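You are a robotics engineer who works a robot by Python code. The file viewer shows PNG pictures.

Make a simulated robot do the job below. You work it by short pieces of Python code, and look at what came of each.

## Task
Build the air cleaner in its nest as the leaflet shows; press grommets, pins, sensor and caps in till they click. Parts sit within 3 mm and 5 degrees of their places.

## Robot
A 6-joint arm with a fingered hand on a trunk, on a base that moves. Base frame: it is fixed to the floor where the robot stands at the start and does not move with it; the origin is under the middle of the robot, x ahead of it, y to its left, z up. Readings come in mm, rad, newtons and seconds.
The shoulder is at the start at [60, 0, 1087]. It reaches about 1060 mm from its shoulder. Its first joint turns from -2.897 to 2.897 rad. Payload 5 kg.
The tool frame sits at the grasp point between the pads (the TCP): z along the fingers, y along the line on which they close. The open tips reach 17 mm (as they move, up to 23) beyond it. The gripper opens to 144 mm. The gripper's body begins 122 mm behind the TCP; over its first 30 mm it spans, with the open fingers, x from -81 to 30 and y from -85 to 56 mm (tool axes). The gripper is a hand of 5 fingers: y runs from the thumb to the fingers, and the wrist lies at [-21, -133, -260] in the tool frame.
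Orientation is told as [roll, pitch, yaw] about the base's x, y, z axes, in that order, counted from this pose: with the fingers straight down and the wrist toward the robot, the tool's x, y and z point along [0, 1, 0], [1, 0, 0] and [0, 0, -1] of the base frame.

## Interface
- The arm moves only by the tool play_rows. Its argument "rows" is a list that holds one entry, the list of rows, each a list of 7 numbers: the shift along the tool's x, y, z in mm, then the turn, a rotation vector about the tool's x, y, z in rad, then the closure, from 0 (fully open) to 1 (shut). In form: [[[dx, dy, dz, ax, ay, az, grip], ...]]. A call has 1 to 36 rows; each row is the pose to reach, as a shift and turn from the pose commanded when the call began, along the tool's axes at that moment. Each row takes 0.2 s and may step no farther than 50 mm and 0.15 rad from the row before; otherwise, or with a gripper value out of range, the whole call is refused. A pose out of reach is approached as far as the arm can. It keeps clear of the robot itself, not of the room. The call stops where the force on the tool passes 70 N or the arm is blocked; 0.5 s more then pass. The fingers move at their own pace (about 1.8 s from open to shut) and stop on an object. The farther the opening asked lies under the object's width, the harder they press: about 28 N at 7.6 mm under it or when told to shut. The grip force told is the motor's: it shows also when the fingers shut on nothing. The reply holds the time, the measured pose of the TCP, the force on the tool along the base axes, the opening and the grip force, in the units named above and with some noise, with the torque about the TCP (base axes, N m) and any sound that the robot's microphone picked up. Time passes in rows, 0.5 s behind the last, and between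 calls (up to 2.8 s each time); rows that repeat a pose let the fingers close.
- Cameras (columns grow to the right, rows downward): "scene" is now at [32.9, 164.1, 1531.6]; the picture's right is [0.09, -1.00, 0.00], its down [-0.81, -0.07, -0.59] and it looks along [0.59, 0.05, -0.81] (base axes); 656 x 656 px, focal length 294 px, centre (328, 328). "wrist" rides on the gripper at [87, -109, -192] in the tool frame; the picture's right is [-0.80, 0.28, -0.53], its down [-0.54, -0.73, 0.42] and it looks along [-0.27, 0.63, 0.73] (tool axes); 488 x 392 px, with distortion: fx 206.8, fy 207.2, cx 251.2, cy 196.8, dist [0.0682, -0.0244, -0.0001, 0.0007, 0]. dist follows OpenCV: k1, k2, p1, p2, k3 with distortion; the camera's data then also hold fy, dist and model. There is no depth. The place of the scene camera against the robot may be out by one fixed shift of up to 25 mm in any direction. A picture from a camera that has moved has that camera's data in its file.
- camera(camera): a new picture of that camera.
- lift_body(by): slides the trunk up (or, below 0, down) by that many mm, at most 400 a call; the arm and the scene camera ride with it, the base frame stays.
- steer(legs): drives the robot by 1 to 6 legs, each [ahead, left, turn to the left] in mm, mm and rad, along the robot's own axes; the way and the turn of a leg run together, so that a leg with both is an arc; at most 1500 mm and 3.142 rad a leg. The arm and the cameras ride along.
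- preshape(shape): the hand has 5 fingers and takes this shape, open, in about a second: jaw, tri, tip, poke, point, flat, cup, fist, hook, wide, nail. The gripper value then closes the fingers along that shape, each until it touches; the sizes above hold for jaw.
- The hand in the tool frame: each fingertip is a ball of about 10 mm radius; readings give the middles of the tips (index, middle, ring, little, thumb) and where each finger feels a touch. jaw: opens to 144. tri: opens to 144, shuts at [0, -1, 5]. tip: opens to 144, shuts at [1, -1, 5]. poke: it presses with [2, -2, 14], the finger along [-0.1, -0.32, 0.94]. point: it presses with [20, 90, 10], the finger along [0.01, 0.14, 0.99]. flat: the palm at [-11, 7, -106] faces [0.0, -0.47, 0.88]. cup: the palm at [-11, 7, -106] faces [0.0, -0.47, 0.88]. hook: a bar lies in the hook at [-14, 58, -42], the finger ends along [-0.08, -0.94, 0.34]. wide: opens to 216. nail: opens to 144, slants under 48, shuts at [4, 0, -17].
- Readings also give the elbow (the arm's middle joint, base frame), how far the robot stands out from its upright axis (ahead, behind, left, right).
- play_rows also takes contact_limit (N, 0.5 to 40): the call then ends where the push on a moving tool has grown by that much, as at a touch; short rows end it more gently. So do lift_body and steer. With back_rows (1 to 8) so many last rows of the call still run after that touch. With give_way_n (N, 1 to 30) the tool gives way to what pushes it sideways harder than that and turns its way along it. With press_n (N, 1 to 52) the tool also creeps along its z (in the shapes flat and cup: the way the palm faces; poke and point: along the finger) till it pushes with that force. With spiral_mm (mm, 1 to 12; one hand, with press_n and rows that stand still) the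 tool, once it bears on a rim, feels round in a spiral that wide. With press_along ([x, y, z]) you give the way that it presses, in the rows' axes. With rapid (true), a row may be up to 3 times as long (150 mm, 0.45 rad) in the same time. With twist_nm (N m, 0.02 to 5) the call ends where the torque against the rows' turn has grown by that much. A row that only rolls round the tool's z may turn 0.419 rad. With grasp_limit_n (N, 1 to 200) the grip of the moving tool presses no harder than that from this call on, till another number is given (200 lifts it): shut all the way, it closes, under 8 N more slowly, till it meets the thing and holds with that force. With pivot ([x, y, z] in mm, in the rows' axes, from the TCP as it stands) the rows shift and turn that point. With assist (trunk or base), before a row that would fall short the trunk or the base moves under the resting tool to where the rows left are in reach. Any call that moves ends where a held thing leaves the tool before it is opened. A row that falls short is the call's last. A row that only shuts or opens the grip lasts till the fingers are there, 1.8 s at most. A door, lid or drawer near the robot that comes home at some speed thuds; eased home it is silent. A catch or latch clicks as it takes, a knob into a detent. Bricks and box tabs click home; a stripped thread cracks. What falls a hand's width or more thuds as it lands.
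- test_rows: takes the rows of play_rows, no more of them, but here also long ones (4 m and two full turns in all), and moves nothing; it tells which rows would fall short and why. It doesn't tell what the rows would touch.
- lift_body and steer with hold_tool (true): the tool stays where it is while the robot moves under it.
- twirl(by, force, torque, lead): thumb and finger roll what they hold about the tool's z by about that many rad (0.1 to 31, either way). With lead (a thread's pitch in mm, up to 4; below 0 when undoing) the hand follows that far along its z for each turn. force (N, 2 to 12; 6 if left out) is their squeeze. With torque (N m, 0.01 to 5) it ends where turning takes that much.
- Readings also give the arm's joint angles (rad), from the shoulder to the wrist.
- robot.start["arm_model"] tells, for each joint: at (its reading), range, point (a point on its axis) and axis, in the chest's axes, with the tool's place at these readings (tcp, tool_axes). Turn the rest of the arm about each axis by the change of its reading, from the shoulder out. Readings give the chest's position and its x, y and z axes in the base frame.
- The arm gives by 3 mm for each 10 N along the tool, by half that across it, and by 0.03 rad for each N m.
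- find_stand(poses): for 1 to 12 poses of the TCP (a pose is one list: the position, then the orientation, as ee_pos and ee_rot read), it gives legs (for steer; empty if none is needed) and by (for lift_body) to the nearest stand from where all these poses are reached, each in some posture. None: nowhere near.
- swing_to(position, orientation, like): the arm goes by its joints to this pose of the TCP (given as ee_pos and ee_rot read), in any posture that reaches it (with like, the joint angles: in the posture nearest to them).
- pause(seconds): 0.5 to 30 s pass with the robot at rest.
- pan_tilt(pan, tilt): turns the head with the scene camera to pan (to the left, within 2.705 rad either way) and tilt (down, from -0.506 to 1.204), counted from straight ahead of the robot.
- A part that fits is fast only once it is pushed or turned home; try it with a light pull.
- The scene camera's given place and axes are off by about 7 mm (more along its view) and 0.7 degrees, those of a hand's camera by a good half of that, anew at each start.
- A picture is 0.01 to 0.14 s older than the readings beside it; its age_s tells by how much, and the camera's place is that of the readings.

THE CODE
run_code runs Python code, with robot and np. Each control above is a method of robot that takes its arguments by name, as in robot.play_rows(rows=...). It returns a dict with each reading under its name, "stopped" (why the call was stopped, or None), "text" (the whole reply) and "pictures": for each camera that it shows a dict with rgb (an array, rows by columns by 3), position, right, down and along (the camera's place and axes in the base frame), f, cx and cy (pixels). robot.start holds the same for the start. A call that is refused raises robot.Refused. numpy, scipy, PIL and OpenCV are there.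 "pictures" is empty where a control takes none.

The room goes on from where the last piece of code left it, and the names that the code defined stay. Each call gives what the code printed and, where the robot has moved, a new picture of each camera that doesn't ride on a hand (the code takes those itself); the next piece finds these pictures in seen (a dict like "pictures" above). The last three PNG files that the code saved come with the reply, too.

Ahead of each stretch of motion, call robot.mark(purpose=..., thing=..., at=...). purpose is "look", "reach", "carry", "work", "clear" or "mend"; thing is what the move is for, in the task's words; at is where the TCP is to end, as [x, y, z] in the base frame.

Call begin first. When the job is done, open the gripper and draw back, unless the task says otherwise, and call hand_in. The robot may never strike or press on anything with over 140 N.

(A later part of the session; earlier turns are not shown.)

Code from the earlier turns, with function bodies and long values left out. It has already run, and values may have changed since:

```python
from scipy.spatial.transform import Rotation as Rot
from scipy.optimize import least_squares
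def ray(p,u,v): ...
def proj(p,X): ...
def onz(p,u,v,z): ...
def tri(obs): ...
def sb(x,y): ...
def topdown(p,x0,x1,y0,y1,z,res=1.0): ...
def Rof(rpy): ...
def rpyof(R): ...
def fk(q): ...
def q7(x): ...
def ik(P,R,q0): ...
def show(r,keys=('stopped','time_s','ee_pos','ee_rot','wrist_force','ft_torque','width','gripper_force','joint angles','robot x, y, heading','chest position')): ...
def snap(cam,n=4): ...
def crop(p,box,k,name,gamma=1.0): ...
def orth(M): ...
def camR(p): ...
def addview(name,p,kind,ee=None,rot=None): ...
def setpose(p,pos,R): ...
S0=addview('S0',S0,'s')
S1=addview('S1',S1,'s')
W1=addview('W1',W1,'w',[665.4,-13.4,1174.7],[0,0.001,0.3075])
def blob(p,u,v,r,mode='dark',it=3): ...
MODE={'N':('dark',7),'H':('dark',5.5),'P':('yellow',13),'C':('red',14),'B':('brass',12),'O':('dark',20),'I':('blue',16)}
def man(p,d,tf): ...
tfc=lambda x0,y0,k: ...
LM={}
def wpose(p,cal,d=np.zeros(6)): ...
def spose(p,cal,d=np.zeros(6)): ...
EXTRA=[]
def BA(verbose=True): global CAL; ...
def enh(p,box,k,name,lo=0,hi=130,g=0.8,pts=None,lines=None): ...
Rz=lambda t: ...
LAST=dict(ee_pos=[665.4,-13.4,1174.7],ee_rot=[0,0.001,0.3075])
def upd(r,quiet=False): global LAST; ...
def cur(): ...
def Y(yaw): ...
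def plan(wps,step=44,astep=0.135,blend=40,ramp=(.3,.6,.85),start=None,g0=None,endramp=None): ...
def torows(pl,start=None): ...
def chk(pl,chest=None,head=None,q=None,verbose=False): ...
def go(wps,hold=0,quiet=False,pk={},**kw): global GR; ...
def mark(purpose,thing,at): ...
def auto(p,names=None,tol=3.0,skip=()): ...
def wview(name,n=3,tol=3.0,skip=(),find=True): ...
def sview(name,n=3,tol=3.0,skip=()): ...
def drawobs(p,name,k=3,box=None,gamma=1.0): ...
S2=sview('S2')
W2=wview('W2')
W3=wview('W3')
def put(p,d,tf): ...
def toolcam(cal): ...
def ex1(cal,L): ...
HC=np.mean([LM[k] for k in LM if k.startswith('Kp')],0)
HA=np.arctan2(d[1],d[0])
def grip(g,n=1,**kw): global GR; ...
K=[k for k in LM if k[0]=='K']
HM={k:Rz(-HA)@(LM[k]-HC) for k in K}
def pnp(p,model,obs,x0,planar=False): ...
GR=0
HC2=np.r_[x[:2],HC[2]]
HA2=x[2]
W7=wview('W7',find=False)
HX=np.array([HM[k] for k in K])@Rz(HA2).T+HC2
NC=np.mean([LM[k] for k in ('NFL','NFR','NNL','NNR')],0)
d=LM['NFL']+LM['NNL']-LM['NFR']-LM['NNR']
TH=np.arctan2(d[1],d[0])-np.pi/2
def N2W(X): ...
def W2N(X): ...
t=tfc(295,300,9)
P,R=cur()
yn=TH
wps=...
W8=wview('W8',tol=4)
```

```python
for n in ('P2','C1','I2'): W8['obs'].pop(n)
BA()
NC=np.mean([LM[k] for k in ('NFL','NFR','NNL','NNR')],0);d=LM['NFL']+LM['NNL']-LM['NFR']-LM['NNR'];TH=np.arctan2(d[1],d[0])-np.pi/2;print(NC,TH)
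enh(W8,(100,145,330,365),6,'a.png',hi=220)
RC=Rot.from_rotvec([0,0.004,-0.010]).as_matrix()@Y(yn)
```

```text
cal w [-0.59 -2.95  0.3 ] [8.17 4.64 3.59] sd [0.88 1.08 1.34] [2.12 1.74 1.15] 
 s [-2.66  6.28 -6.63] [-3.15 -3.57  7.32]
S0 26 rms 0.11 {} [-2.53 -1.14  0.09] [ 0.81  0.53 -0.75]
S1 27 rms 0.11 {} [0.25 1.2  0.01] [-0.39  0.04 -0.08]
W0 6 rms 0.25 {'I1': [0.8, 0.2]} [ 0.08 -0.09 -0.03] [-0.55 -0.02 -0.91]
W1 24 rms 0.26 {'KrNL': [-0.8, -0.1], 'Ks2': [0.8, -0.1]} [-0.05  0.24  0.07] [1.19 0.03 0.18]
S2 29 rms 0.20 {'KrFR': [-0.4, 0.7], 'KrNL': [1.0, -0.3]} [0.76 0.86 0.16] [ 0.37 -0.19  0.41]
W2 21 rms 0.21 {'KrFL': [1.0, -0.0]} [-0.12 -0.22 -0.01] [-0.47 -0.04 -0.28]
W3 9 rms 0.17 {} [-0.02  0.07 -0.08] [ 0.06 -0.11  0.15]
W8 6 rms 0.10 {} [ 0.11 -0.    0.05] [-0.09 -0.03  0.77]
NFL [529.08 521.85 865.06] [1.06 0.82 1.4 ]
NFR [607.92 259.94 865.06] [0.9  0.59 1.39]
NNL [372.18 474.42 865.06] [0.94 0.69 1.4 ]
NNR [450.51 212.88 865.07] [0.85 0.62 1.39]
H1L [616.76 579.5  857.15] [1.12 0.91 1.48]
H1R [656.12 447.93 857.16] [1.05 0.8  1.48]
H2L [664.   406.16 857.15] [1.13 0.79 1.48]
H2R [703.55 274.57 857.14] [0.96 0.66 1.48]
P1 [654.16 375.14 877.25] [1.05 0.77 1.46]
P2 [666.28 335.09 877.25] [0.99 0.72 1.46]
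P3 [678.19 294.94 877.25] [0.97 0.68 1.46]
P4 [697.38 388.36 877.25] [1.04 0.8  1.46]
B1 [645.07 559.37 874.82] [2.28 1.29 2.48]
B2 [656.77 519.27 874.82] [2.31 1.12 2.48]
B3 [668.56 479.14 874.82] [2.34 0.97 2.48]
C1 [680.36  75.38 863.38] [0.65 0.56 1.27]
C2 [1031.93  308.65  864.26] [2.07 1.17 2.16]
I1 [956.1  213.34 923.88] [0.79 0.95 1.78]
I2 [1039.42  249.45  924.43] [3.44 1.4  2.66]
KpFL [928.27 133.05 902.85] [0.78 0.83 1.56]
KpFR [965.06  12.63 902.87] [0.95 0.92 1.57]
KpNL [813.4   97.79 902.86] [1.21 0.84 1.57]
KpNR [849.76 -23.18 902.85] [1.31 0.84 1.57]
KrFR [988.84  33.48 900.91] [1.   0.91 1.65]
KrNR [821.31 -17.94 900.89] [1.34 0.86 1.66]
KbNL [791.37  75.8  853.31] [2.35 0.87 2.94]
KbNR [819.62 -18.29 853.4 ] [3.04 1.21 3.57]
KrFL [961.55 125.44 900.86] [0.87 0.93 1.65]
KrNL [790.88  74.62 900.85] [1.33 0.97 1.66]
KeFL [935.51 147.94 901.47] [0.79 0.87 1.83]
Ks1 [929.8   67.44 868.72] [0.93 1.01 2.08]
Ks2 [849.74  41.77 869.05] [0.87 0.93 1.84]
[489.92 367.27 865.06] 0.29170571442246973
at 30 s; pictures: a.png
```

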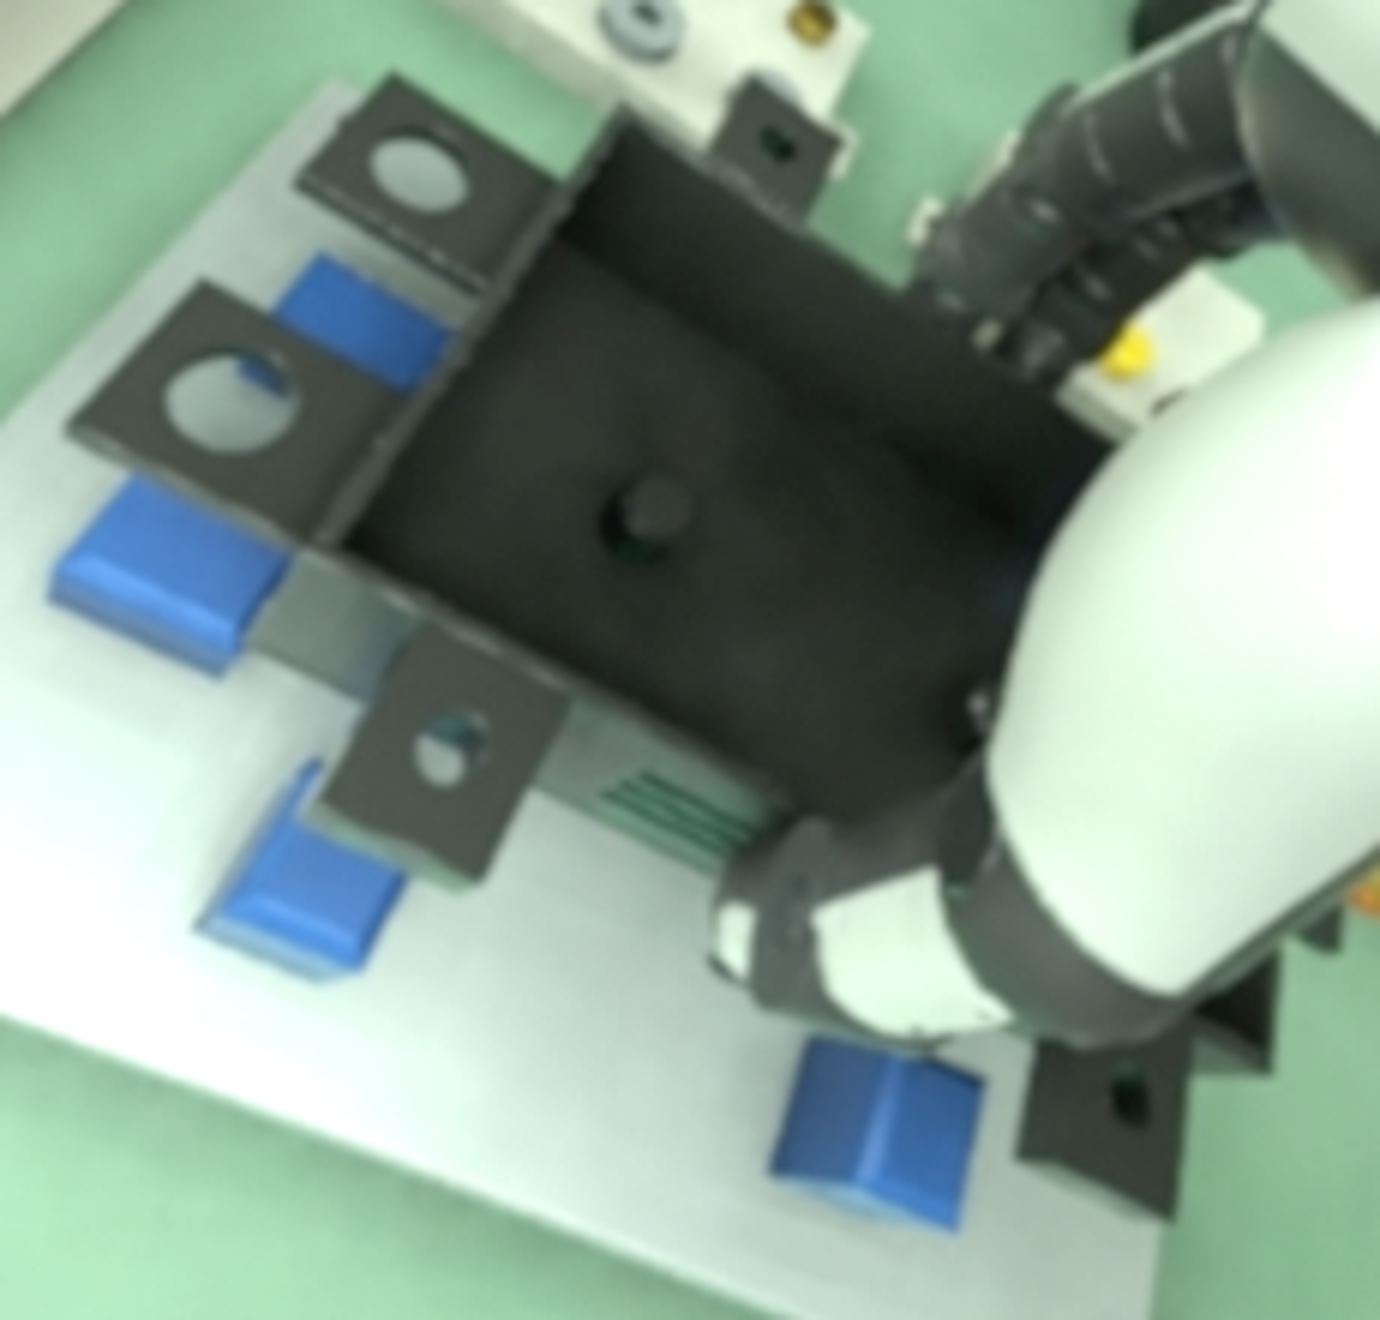

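```python
def hmodel(d):
    L,Wd,px,py,ea,eb,ey,gx,gy,gz,gex,gey,sx,sz,H=d
    m={}
    for a_,sx_ in (('F',1),('N',-1)):
        for b_,sy_ in (('L',1),('R',-1)):
            m['p'+a_+b_]=[sx_*px,sy_*py,0];m['r'+a_+b_]=[sx_*L,sy_*Wd,0];m['b'+a_+b_]=[sx_*L,sy_*Wd,-H]
            m['eo'+a_+b_]=[sx_*eb,sy_*ey,0];m['ei'+a_+b_]=[sx_*ea,sy_*ey,0]
    m['gL']=[gx,gy,gz];m['gR']=[gx,-gy,gz];m['gN']=[-gx,0,gz]
    m['gLo']=[gex,gy+gey,gz];m['gLi']=[gex,gy-gey,gz];m['gRo']=[gex,-gy-gey,gz];m['gRi']=[gex,-gy+gey,gz]
    m['gNL']=[-gex,gey,gz];m['gNR']=[-gex,-gey,gz]
    m['s1']=[sx,0,sz];m['s2']=[-sx,0,sz]
    return {k:np.array(v,float) for k,v in m.items()}
def mk(tf,d): return {k:np.array(tf(*v)) for k,v in d.items()}
HO=[('A',W3,mk(tfc(105,165,7),dict(pFL=(386,777),pFR=(749,173),rFR=(590,141),rFL=(268,574),eoFL=(258,828),eiFL=(412,893),eoFR=(728,102),eiFR=(818,161),s1=(622,527),s2=(972,722),gL=(206,441),gR=(392,205),gLo=(50,468),gLi=(185,325),gRo=(370,110),gRi=(270,226),bFL=(215,660)))),
('A',W2,mk(tfc(200,125,12),dict(pFL=(448,143),pNL=(210,530),pNR=(800,942),rFR=(910,405),eoFL=(417,78),eiNL=(182,450),s1=(585,482),s2=(465,762),bNL=(103,825),bNR=(552,1118),rNL=(222,705),rNR=(693,1015),gN=(358,1003)))),
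('A',S2,mk(tfc(525,260,12),dict(pFL=(165,183),pFR=(825,305),pNL=(232,549),pNR=(972,704),rFR=(725,208),rNR=(925,788),bNL=(195,832),bNR=(752,958),gN=(575,880)))),
('A',W1,mk(tfc(175,155,12),dict(pFL=(450,183),pFR=(865,468),pNL=(220,540),pNR=(708,851),rFR=(852,368),rNR=(607,912),bNL=(143,765),bNR=(517,992),s1=(575,442),s2=(438,697)))),
('B',W7,mk(tfc(70,110,5),dict(pFL=(527,803),pFR=(800,297),rFR=(670,262),rFL=(408,635),eoFL=(412,850),eiFL=(555,910),eoFR=(779,238),eiFR=(853,292),s1=(705,600),gL=(344,510),gR=(501,316),gLo=(205,538),gLi=(321,409),gRo=(478,236),gRi=(396,327),bFL=(358,707),rNL=(1214,1068),pNL=(1097,1088)))),
('C',W8,mk(tfc(100,145,6),dict(pFL=(453,745),pFR=(778,145),rFR=(622,102),rFL=(320,548),eoFL=(318,800),eiFL=(484,880),eoFR=(752,72),eiFR=(842,137),s1=(658,508),gL=(234,398),gR=(421,170),gLo=(72,424),gLi=(204,278),gRo=(392,70),gRi=(298,180),rNL=(1272,1073),pNL=(1130,1096),eiNL=(1016,1158),eoNL=(1173,1220))))]
d0=np.array([88.5,48.5,60,62.8,48,72,75,110,27,-20,124,15,42,-33,48.])
def fh(x):
    m=hmodel(x[:15]);PS={'A':(x[15:18],Rz(x[18])),'B':(np.r_[x[19:21],x[17]],Rz(x[21])),'C':(x[22:25],Rot.from_rotvec(x[25:28]).as_matrix())}
    return np.concatenate([(proj(p,np.array([m[k] for k in o])@PS[g][1].T+PS[g][0])-np.array(list(o.values()))).ravel() for g,p,o in HO])
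o=least_squares(fh,np.r_[d0,HC,HA,HC2[:2],HA2,W8['ee']+[0,0,14],0,0,TH+np.pi/2],loss='soft_l1',f_scale=.5)
HD=o.x[:15];print(HD,'rms',np.sqrt(np.mean(o.fun**2)),np.abs(o.fun).max());print(o.x[15:22])
Ph,Rh=o.x[22:25],Rot.from_rotvec(o.x[25:28]).as_matrix()
print('housing now',Ph,Rot.from_matrix(Rh).as_euler('xyz')*1000,'want yaw',(TH+np.pi/2)*1000,'nest frame',W2N(Ph))
Pt,Rt=W8['ee']+W8['d'][:3],Rot.from_rotvec(W8['d'][3:]).as_matrix()@W8['Rt']
print('in tool',Rt.T@(Ph-Pt), 'at pick',W7['Rt'].T@(np.r_[o.x[19:21],o.x[17]]-W7['ee']))
```

```text
[ 88.4   48.64  59.55  63.02  47.94  70.81  75.23 110.06  26.69 -21.14 124.15  14.92  41.58 -33.47  47.69] rms 0.6595584919070501 6.958989850103649
[889.95  54.71 901.72   0.3  927.56  41.98   0.23]
housing now [494.61 370.31 957.99] [  13.41  -10.9  1854.91] want yaw 1862.5020412173662 nest frame [  5.36   1.56 957.99]
in tool [  0.    -1.66 -13.24] at pick [ -0.03  -1.68 -14.23]
at 30 s; pictures: none, as the robot has not moved
```

```python
def go(wps,hold=0,quiet=False,pk={},absrot=None,test=False,**kw):
    global GR,RC
    P0,Rm=cur()
    if absrot is None: absrot=np.linalg.norm(np.array(wps[-1][0])-P0)>120
    Rs=RC if absrot else Rm
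    pl=plan(wps,start=(P0,Rs),**pk)
    rows=[[*map(float,RC.T@(P-P0)),*map(float,Rot.from_matrix(RC.T@R@Rs.T@RC).as_rotvec()),g] for P,R,g in pl]
    rows+=[rows[-1]]*hold
    assert len(rows)<=36,len(rows)
    if test:
        chk(pl);print(robot.test_rows(rows=[rows])['text']);return pl
    r=robot.play_rows(rows=[rows],**kw);GR=pl[-1][2]
    upd(r,quiet);RC=pl[-1][1]@Rs.T@RC
    e=np.array(r['ee_pos'])-pl[-1][0];Rn=Rof(r['ee_rot']);dr=Rot.from_matrix(Rn@RC.T).as_rotvec()
    if np.linalg.norm(dr)>0.04 and np.linalg.norm(r['ft_torque'])<.3: RC=Rn
    elif np.linalg.norm(r['ft_torque'])<.15: RC=Rot.from_rotvec(dr*.2).as_matrix()@RC
    if not quiet: print('   err',e,Rot.from_matrix(Rn@pl[-1][1].T).as_rotvec()*1000,'vs cmd',dr*1000)
    return r
P,R=cur()
T=np.r_[P[:2]+NC[:2]-Ph[:2],899]
Rn=Rot.from_rotvec([-0.003,0.003,0.0076]).as_matrix()@R
mark('carry','housing',T)
go([(T+[0,0,30],Rn),(T+[0,0,-4],None)],pk=dict(step=8,blend=5,ramp=(.6,)),contact_limit=8)
W9=wview('W9',tol=3,skip=('C1','C2','I1','I2','P1','P2','P3','P4'));drawobs(W9,'a.png',gamma=.7)
```

```text
t 32.3 pos [491.6, 368.4, 900.4] rot [0.0, 0.001, 0.294] F [-0.6, -1.2, 0.2] T [0.02, -0.11, -0.01] w 92.4 gf 28.2 q [-0.705, -0.326, 0.0, 2.306, -0.852, 0.876, 0.864] chest z 939.1 STOP stopped in row 8: the force on the tool changed by as much as was asked; the commanded pose now lies on the row's line, as far along as the tool got
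  >> ['touch: [[12.2, 47.2, 5.9], [-12.1, 47.9, 6.2], -, -, [0.3, -52.3, 4.0]]', "joints allow a turn about the tool's z of: [3.316, -0.349]", "stopped in row 8: the force on the tool changed by as much as was asked; the commanded pose now lies on the row's line, as far along as the tool got"]
   err [0.19 0.64 5.4 ] [ 1.77 -2.31  5.4 ] vs cmd [ 2.76 -6.02  7.33]
W9 ['NFL', 'NNL', 'NNR', 'H1L', 'H1R', 'B1', 'B2', 'B3']
at 32 s; pictures: scene, a.png
```

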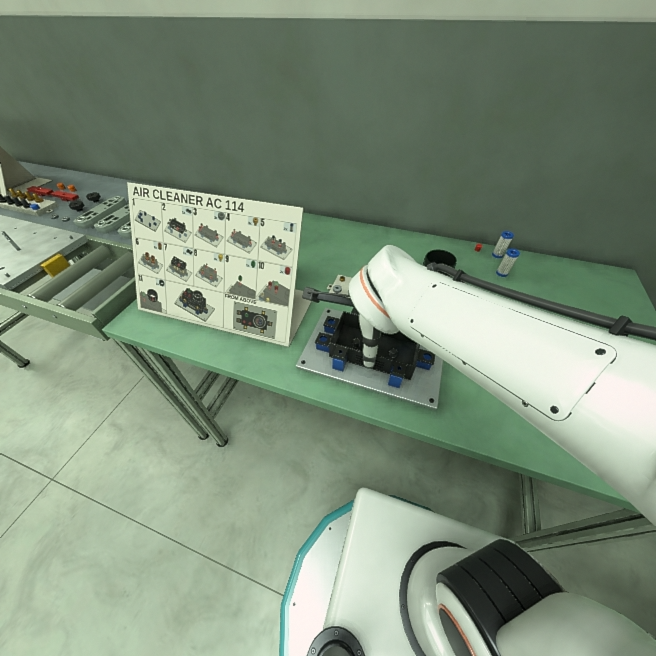

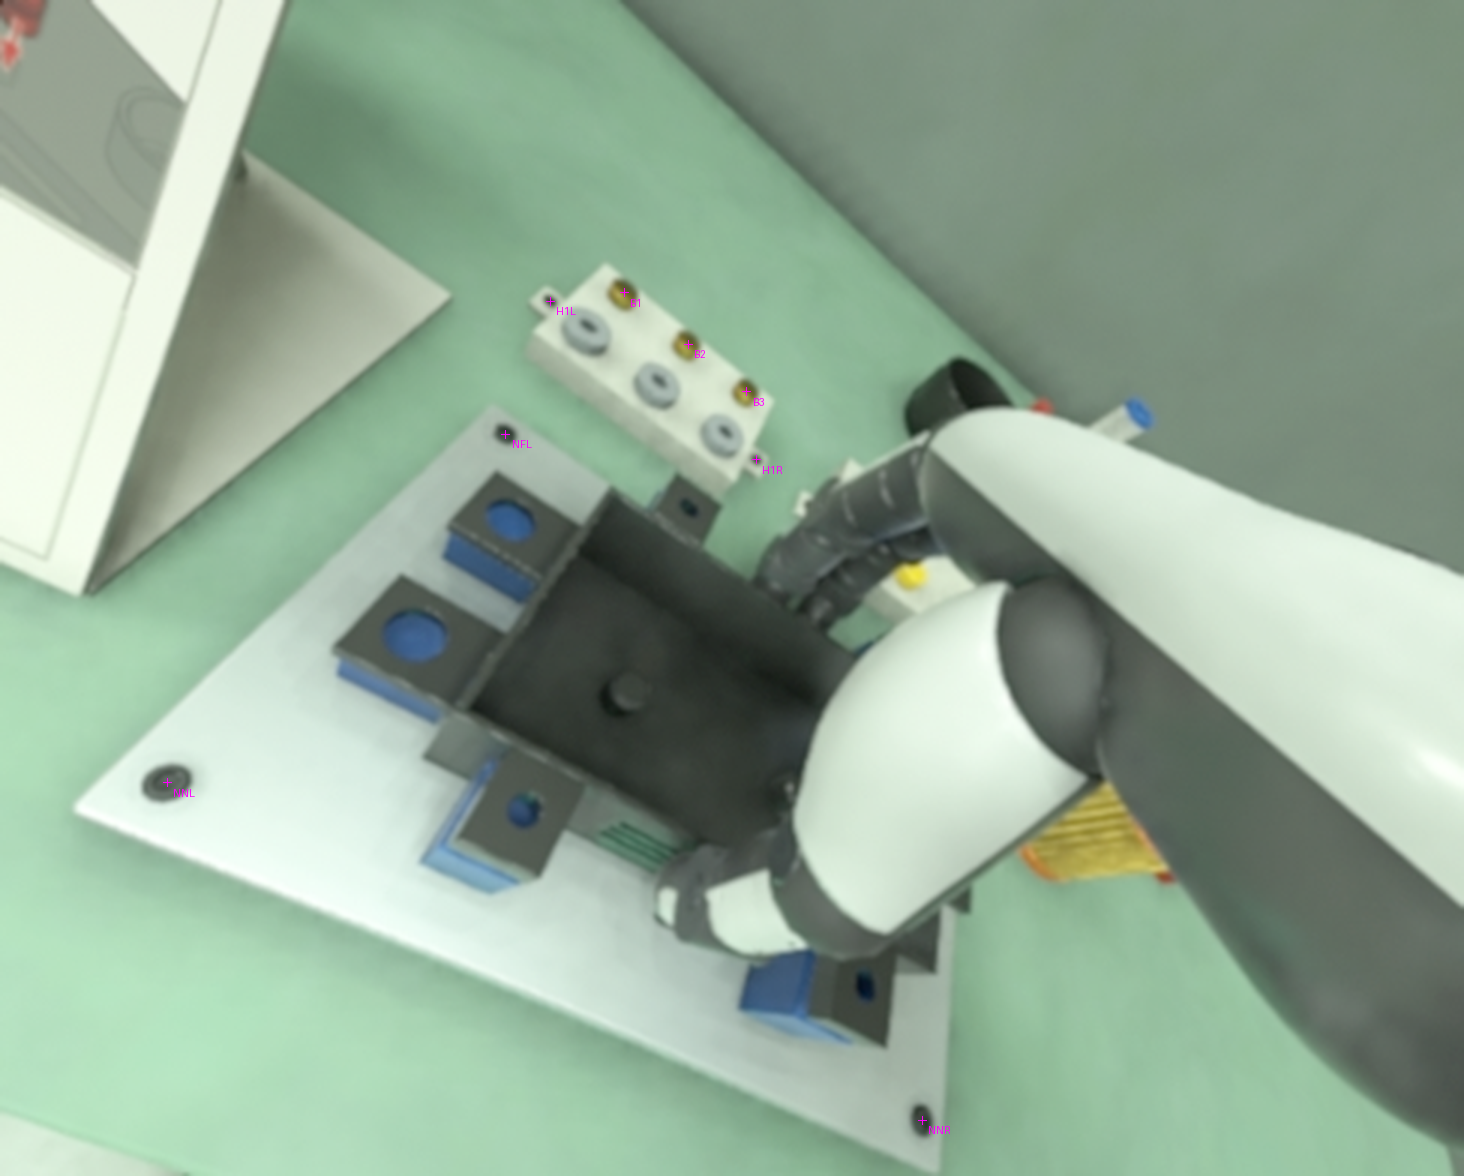

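```python
BA(False)
print({k:LM[k] for k in ('B1','B2','B3','H1L','H1R','NFL')})
crop(W9,(170,80,265,170),13,'a.png');crop(S2,(322,268,388,310),18,'b.png')
crop(W8,(160,105,255,185),13,'c.png')
```

```text
cal w [-0.48 -3.01  0.09] [7.75 4.37 3.75] sd [0.82 1.04 1.33] [2.06 1.6  1.02] 
 s [-3.42  6.33 -7.16] [-3.11 -3.31  7.78]
{'B1': array([644.48, 559.73, 875.34]), 'B2': array([656.27, 519.73, 875.34]), 'B3': array([667.97, 479.72, 875.34]), 'H1L': array([616.83, 580.19, 856.86]), 'H1R': array([656.02, 448.37, 856.87]), 'NFL': array([529.23, 522.67, 864.66])}
at 32 s; pictures: a.png, b.png, c.png
```

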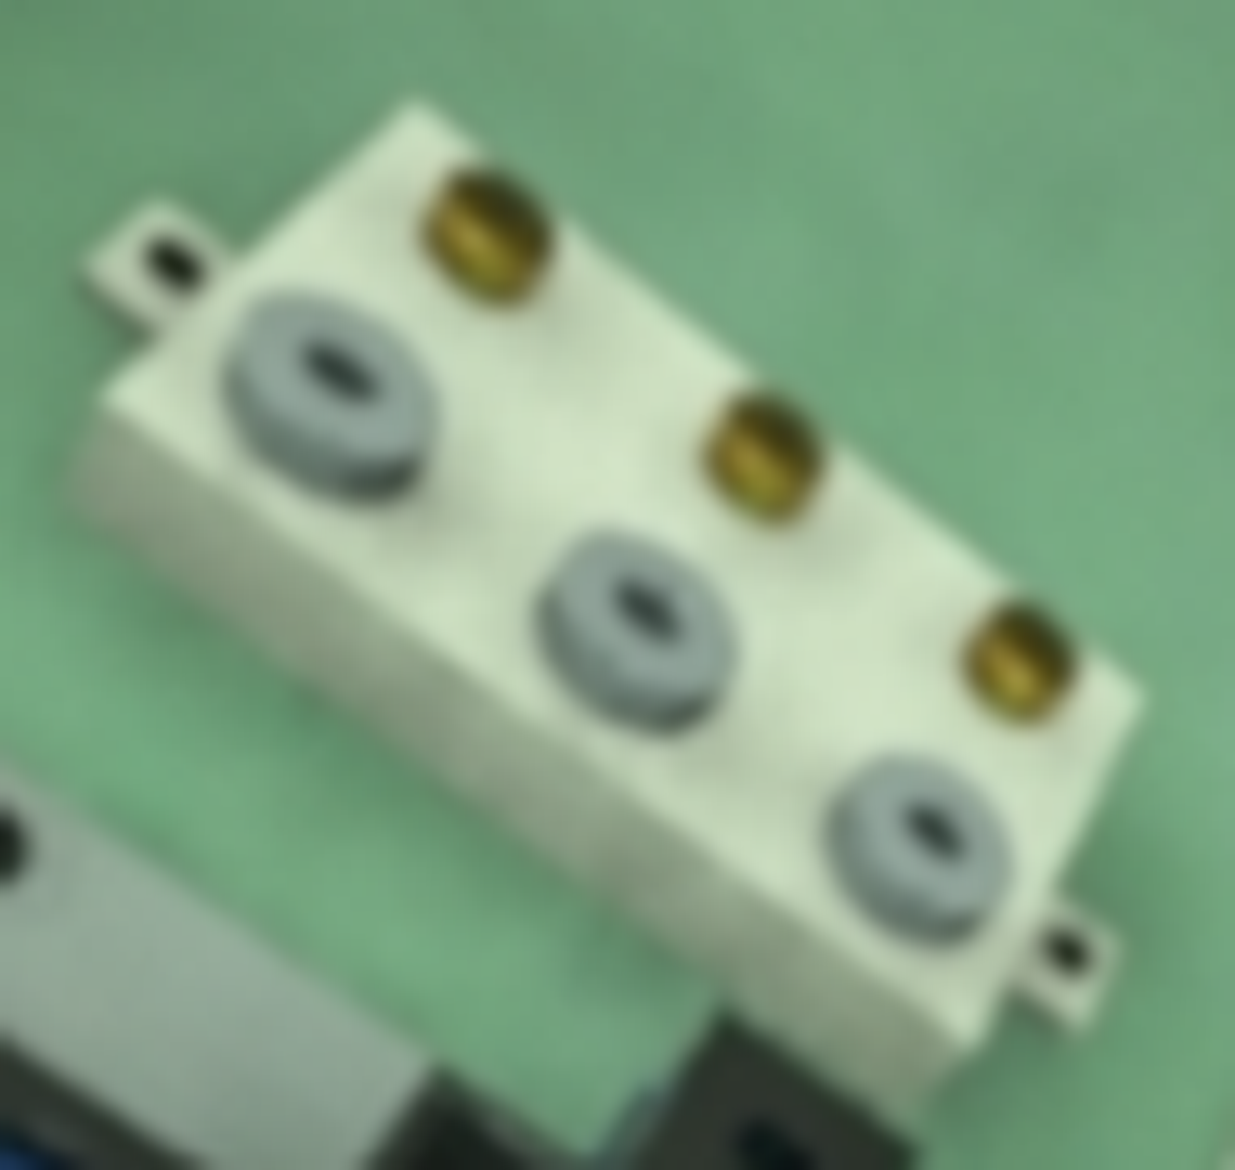

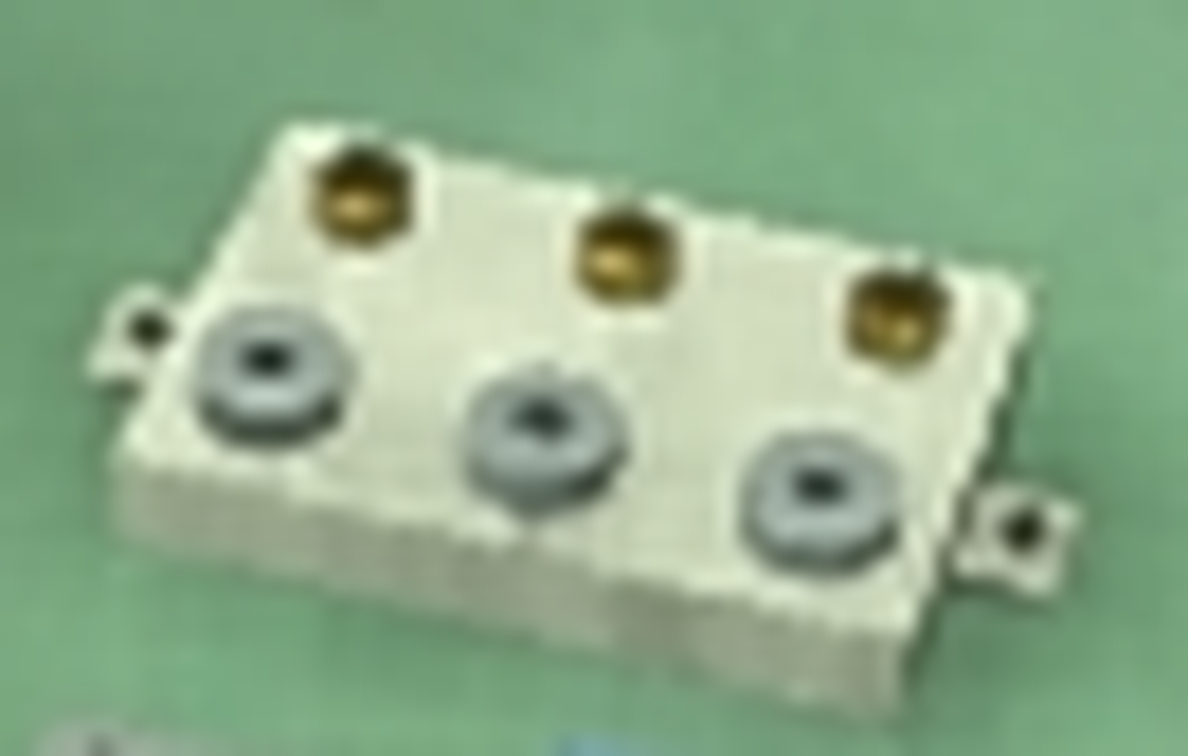

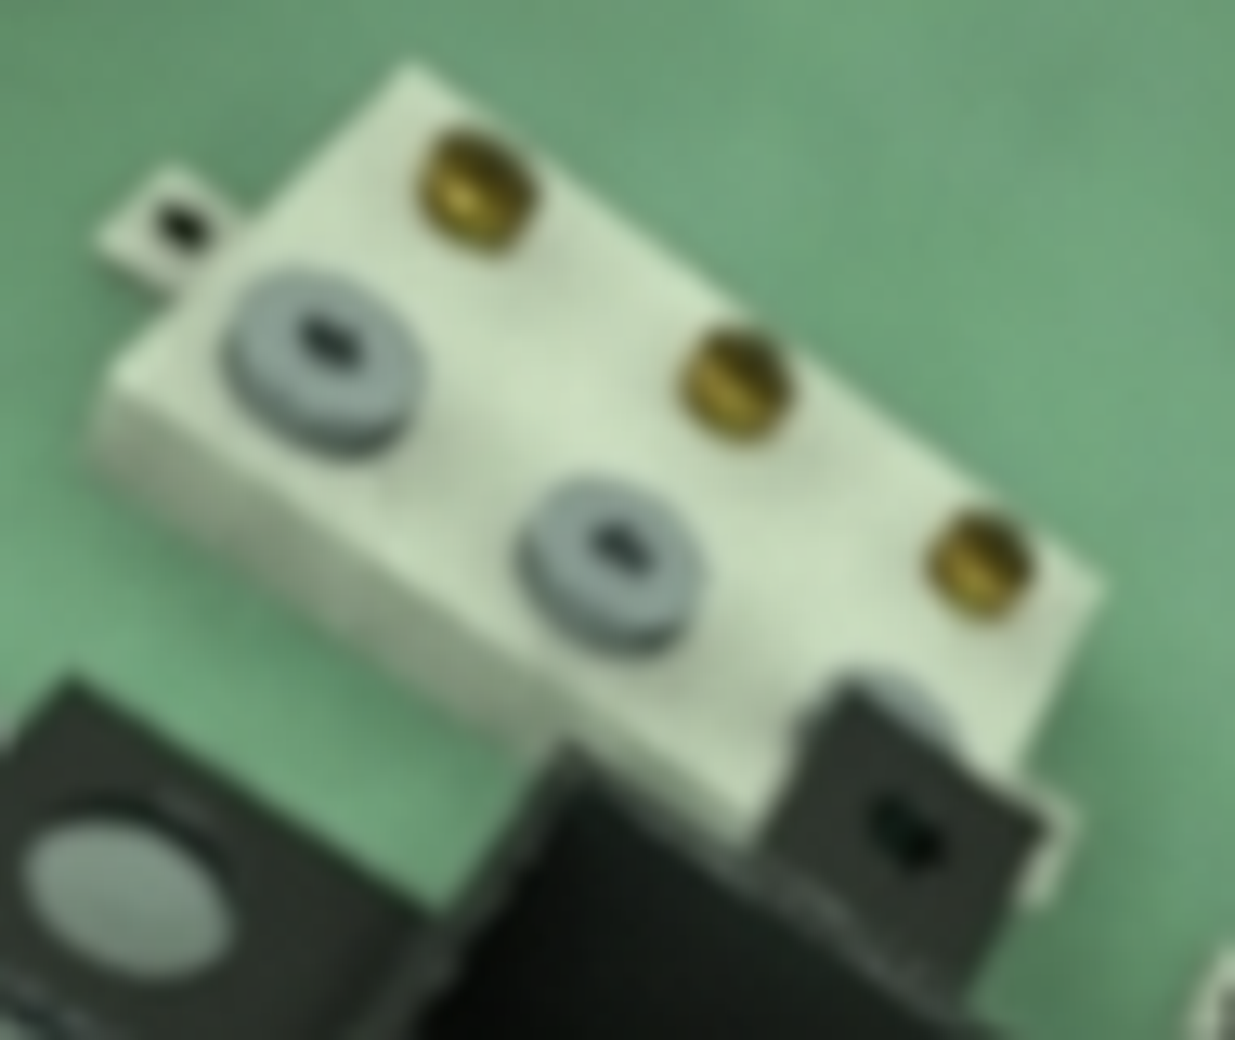

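```python
MODE['G']=('dark',6.5)
man(W9,dict(G1=(338,370),G2=(646,610),G3=(933,830)),tfc(170,80,13))
man(W8,dict(G1=(331,341),G2=(621,550)),tfc(160,105,13))
man(S2,dict(G1=(269,358),G2=(543,419),G3=(820,486)),tfc(322,268,18))
man(S1,dict(G1=(324,384),G2=(416,408),G3=(511,432)),tfc(290,270,7))
man(S0,dict(G1=(147,505),G2=(244,490),G3=(342,475)),tfc(200,220,7))
def ex2(cal,L):
    z=np.array([L[k][2] for k in L if k[0]=='G']);return (z-z.mean())/.1
EXTRA[:]=[ex1,ex2]
BA(False)
NC=np.mean([LM[k] for k in ('NFL','NFR','NNL','NNR')],0);d=LM['NFL']+LM['NNL']-LM['NFR']-LM['NNR'];TH=np.arctan2(d[1],d[0])-np.pi/2;print(NC,TH)
for k in ('G1','G2','G3','B1','B2','B3','H1L','H1R','P1','P2','P3','P4','C1','C2','I1','I2'): print(k,W2N(LM[k]))
a9,a8,a2=tfc(170,80,13),tfc(160,105,13),tfc(322,268,18)
for n,o9,o8,o2 in [('FL',(417,92),(412,55),(285,118)),('NL',(100,400),(110,378),(113,452)),('FR',(1148,695),(1110,583),(1040,275))]:
    X,e=tri([(W9,*a9(*o9)),(W8,*a8(*o8)),(S2,*a2(*o2))]);print(n,W2N(X),e)
# leaflet corners
for n,o in [('top right',[(S0,*tfc(0,220,6)(978,130)),(S1,*tfc(150,230,8)(1255,308)),(S2,302,207)]),('bot right',[(S0,*tfc(0,220,6)(1224,820)),(S1,*tfc(150,230,8)(1152,1200)),(W9,*tfc(0,0,3)(84,597))]),('top left',[(S1,*tfc(150,230,8)(55,88)),(S2,127,182)]),('base far right',[(S0,*tfc(0,220,6)(1224,505)),(W9,*tfc(0,0,3)(452,296))])]:
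    X,e=tri(o);print(n,W2N(X),e)
def circ(c,r,n=40):
    t=np.linspace(0,2*np.pi,n+1);return np.array(c)+r*np.stack([np.cos(t),np.sin(t),0*t],1)
L=[]
for k in ('G1','G2','G3'): L+=[circ(LM[k],11.5),circ(LM[k]-[0,0,7],11.5)]
for k in ('B1','B2','B3'): L+=[circ(LM[k]+[0,0,3.5],7),circ(LM[k]-[0,0,3.5],7)]
enh(W9,(170,80,265,170),13,'a.png',hi=255,g=1,lines=L)
```

```text
cal w [-0.48 -3.01  0.09] [7.75 4.37 3.74] sd [0.82 1.04 1.33] [2.06 1.6  1.02] 
 s [-3.41  6.31 -7.16] [-3.14 -3.32  7.77]
[489.8  367.9  864.66] 0.2909230846474753
G1 [159.3  140.13 877.7 ]
G2 [159.59  98.36 877.7 ]
G3 [159.35  56.22 877.7 ]
B1 [203.19 139.41 875.35]
B2 [203.01  97.7  875.35]
B3 [202.75  56.02 875.34]
H1L [182.58 166.94 856.86]
H1R [182.31  29.41 856.87]
P1 [159.63 -39.73 876.97]
P2 [159.74 -81.62 876.97]
P3 [ 159.63 -123.55  876.97]
P4 [204.86 -39.48 876.98]
C1 [  98.52 -334.68  863.2 ]
C2 [ 502.5  -212.11  864.05]
I1 [ 402.57 -281.64  923.65]
I2 [ 492.66 -271.03  924.28]
FL [219.74 157.58 872.72] [0.1, 0.3, 0.2]
NL [140.05 157.36 870.35] [0.4, 0.3, 0.4]
FR [221.54  37.89 871.21] [0.7, 0.6, 1.0]
top right [  99.17  194.55 1117.82] [0.1, 0.4, 0.3]
bot right [-47.78 189.32 855.03] [0.4, 0.4, 0.8]
top left [  75.57  604.6  1120.37] [0.2, 0.2]
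base far right [138.79 195.28 858.79] [0.1, 0.1]
at 32 s; pictures: a.png
```

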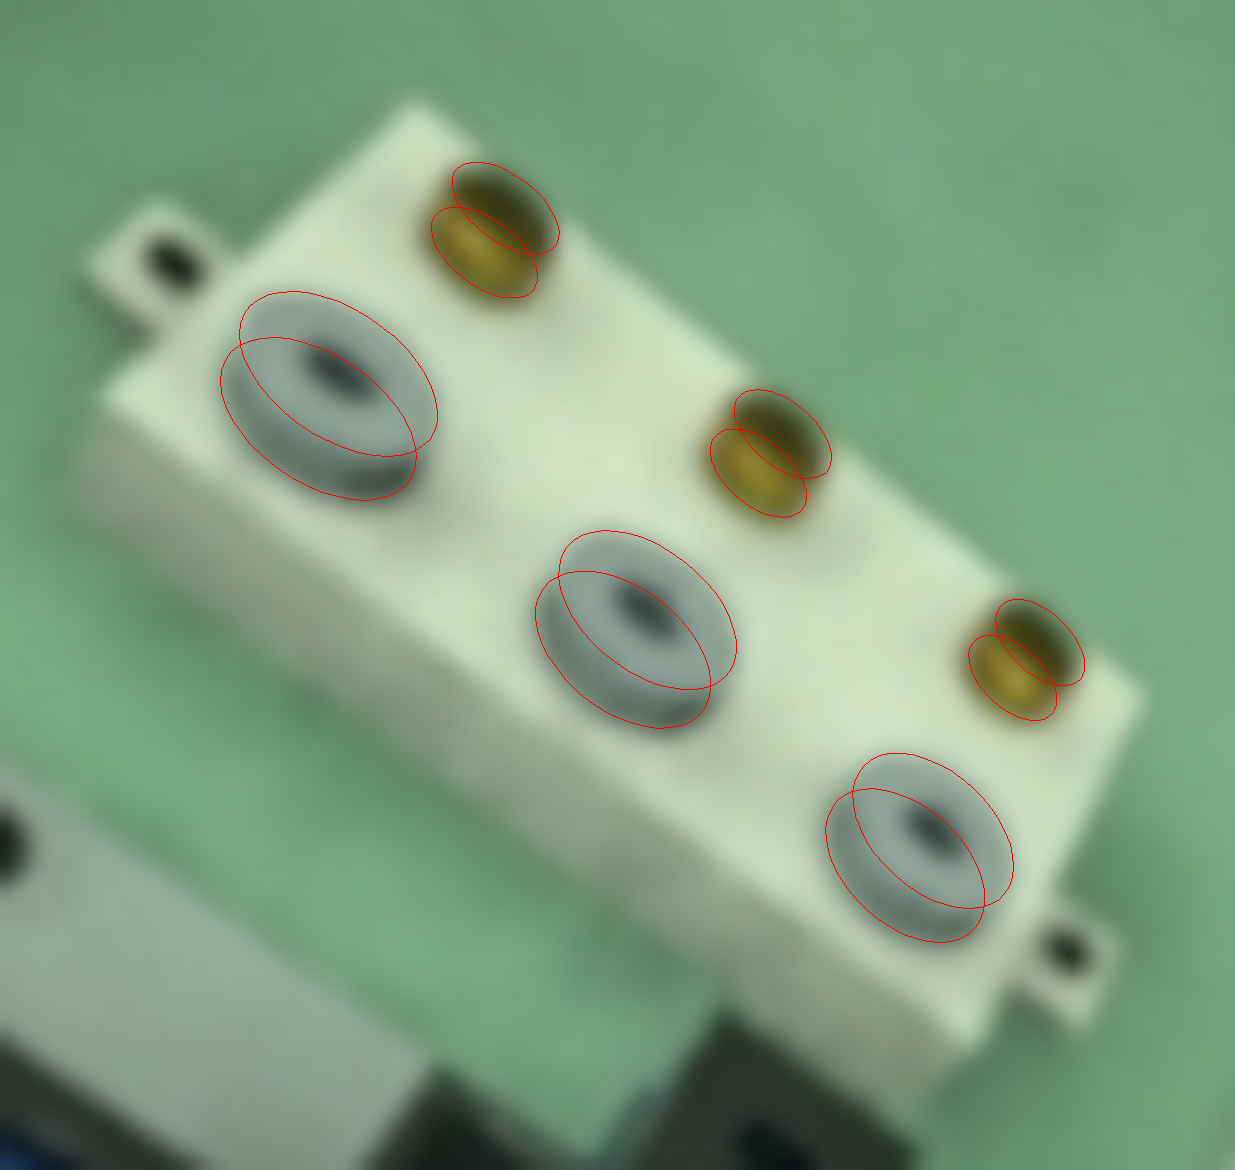

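```python
P,R=cur()
mark('clear','housing',P+[0,0,60])
grip(0.2,1)
go([(P+[0,0,35],None,0.12),(N2W([20,5,965])[0],Y(TH+0.1),0.0)],pk=dict(step=30,blend=15))
mark('reach','grommet',LM['G3']+[0,0,30])
upd(robot.preshape(shape='tip'));GR=0;print(LAST['fingertips'])
W10=wview('W10',skip=('C1','C2','I1','I2'));drawobs(W10,'a.png',gamma=.7)
S3=sview('S3');drawobs(S3,'b.png',6,(270,220,490,420),.7)
```

```text
t 33.8 pos [488.9, 368.6, 899.1] rot [-0.002, 0.006, 0.293] F [0.1, 0.2, -0.2] T [-0.01, 0.0, -0.02] w 114.6 gf 0.1 q [-0.707, -0.326, 0.0, 2.304, -0.848, 0.876, 0.86] chest z 939.2  
  >> ['mean force: [0.23, 0.04, 0.24]', "joints allow a turn about the tool's z of: [3.316, -0.349]"]
   tips [[11.8, 67.3, 6.7], [-11.3, 67.2, 5.8], [-35.2, -10.2, -80.3], [-52.2, -11.8, -88.3], [-0.3, -68.8, 4.1]]
t 35.3 pos [507.3, 378.6, 966.3] rot [-0.003, -0.004, 0.387] F [0.2, 0.1, 0.0] T [-0.01, 0.06, -0.01] w 142.8 gf 0.0 q [-0.642, -0.344, 0.0, 2.155, -0.712, 0.949, 0.543] chest z 939.2  
  >> ["joints allow a turn about the tool's z of: [3.491, -2.443]"]
   err [-0.23  0.18  1.3 ] [-1.26 -4.84 -3.93] vs cmd [-2.37 -5.56  0.93]
t 36.2 pos [507.4, 378.5, 966.4] rot [-0.001, -0.006, 0.385] F [0.0, 0.6, 0.0] T [-0.04, -0.01, 0.0] w 135.6 gf 0.0 q [-0.642, -0.344, 0.0, 2.157, -0.714, 0.949, 0.546] chest z 939.2  
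[[0.7, 80.9, 3.9], [-12.3, -4.7, -60.8], [-35.0, -9.6, -78.0], [-52.6, -11.3, -88.1], [0.8, -82.8, 2.9]]
W10 ['NFL', 'NNL', 'H1L', 'H1R', 'H2L', 'P1', 'P4', 'B1', 'B2', 'B3', 'G1', 'G2', 'G3']
S3 ['NFL', 'NFR', 'NNL', 'NNR', 'H1L', 'H2L', 'H2R', 'P1', 'P2', 'P3', 'B1', 'B2', 'G1', 'G2', 'G3']
at 41 s; pictures: scene, a.png, b.png
```

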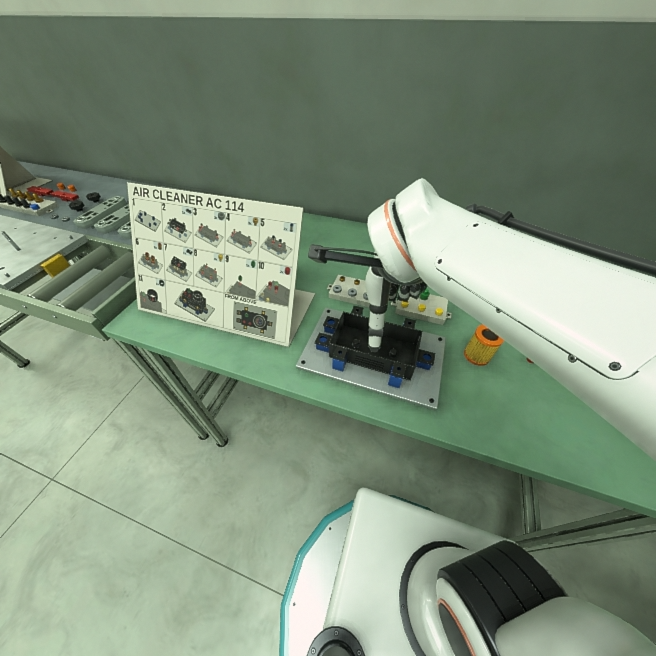

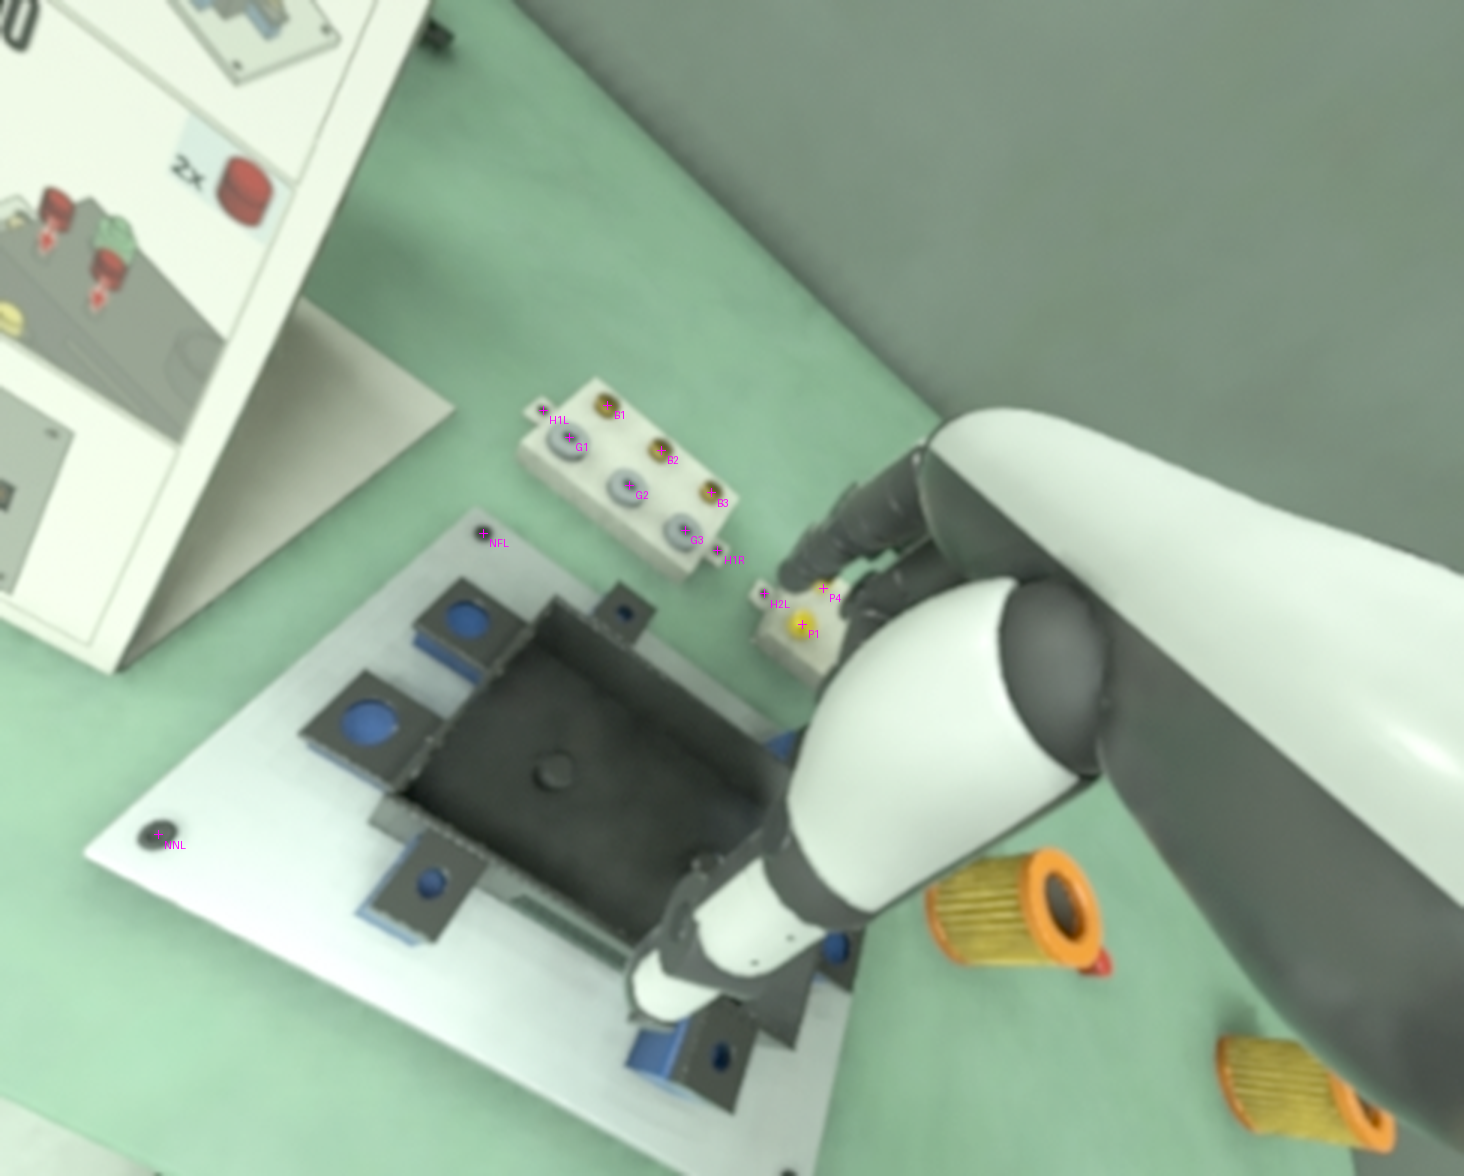

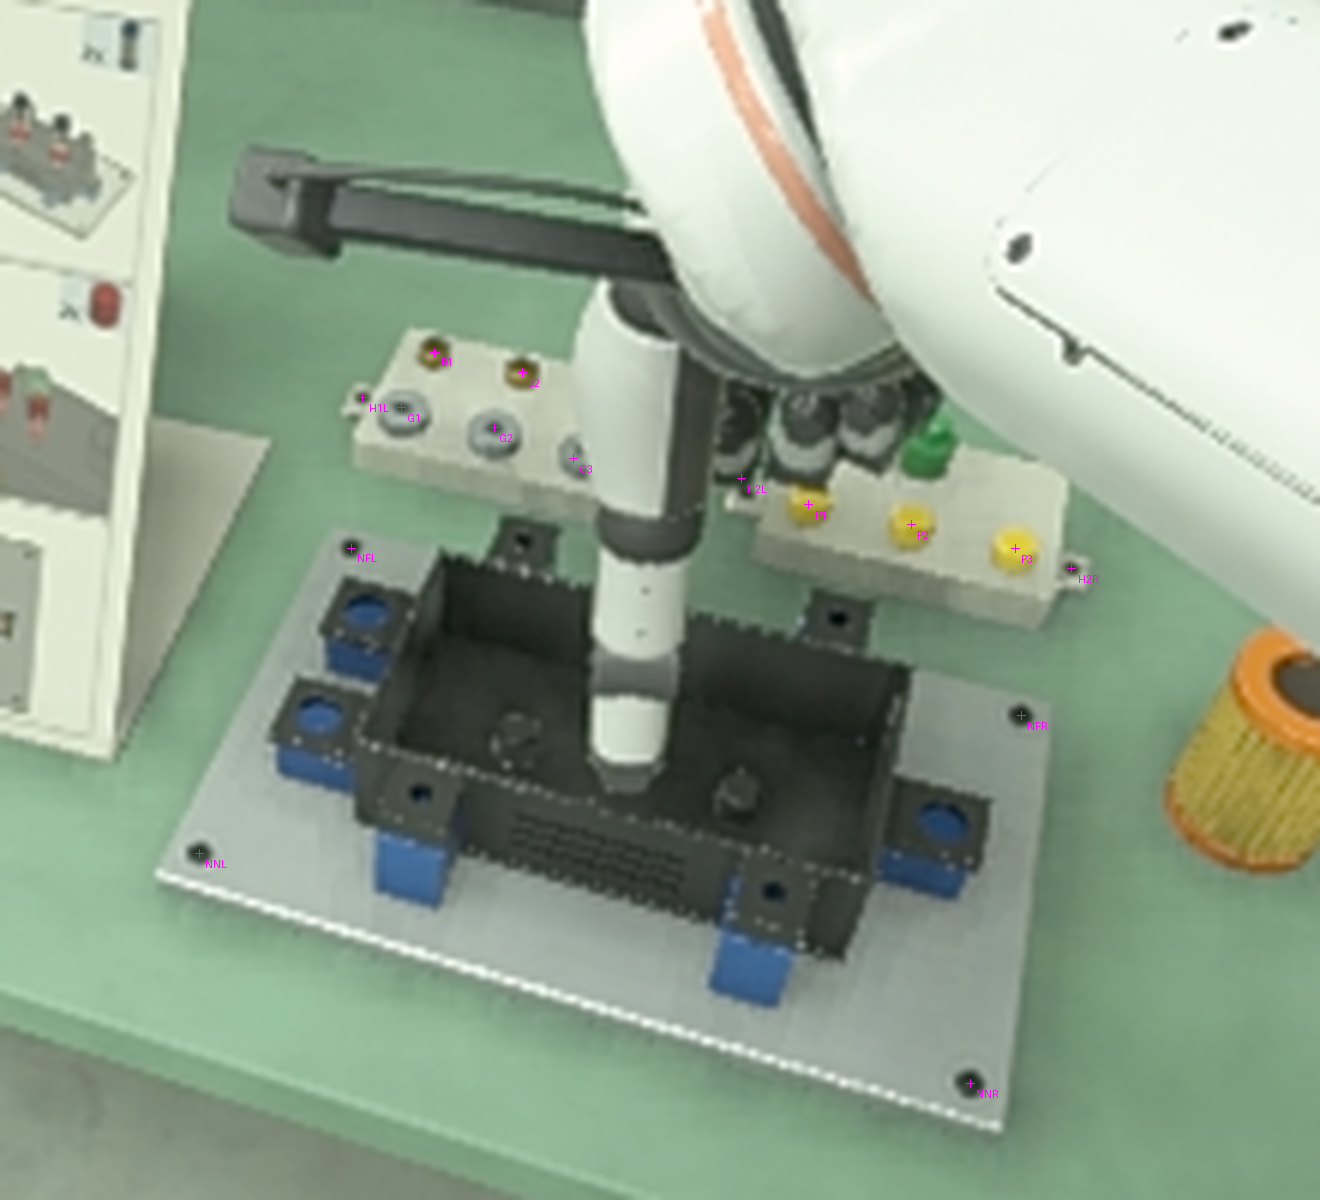

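```python
for n in ('P4',): W10['obs'].pop(n,None)
for n in ('G3','H2L','P1'): S3['obs'].pop(n,None)
BA(False)
def nest():
    global NC,TH
    NC=np.mean([LM[k] for k in ('NFL','NFR','NNL','NNR')],0);d=LM['NFL']+LM['NNL']-LM['NFR']-LM['NNR'];TH=np.arctan2(d[1],d[0])-np.pi/2;print('nest',NC,TH*1000)
nest()
HMD=hmodel(HD)
HPOS=np.r_[NC[:2],912.3];HYAW=TH+np.pi/2
def H2W(X): return np.atleast_2d(X)@Rz(HYAW).T+HPOS
def hlines():
    L=[circ(H2W(HMD[k])[0],8) for k in ('gL','gR','gN')]+[circ(H2W(HMD[k])[0],4) for k in ('pFL','pFR','pNL','pNR')]+[circ(H2W(HMD[k])[0],5.5) for k in ('s1','s2')]
    L.append(H2W([HMD[k] for k in ('rFL','rFR','rNR','rNL','rFL')]))
    for a_,b_ in (('gLo','gLi'),('gRo','gRi'),('gNL','gNR'),('eoFL','eiFL'),('eoFR','eiFR'),('eoNL','eiNL'),('eoNR','eiNR')): L.append(H2W([HMD[a_],HMD[b_]]))
    return L
enh(W10,(90,180,300,380),7,'a.png',hi=220,lines=hlines())
enh(S3,(310,295,445,390),11,'b.png',hi=200,lines=hlines())
```

```text
cal w [-0.18 -3.74 -0.26] [8.38 4.86 3.23] sd [0.79 1.01 1.32] [1.98 1.55 0.95] 
 s [-4.26  6.35 -8.16] [-2.77 -3.45  7.35]
nest [489.14 368.37 864.74] 291.4345170793842
at 41 s; pictures: a.png, b.png
```

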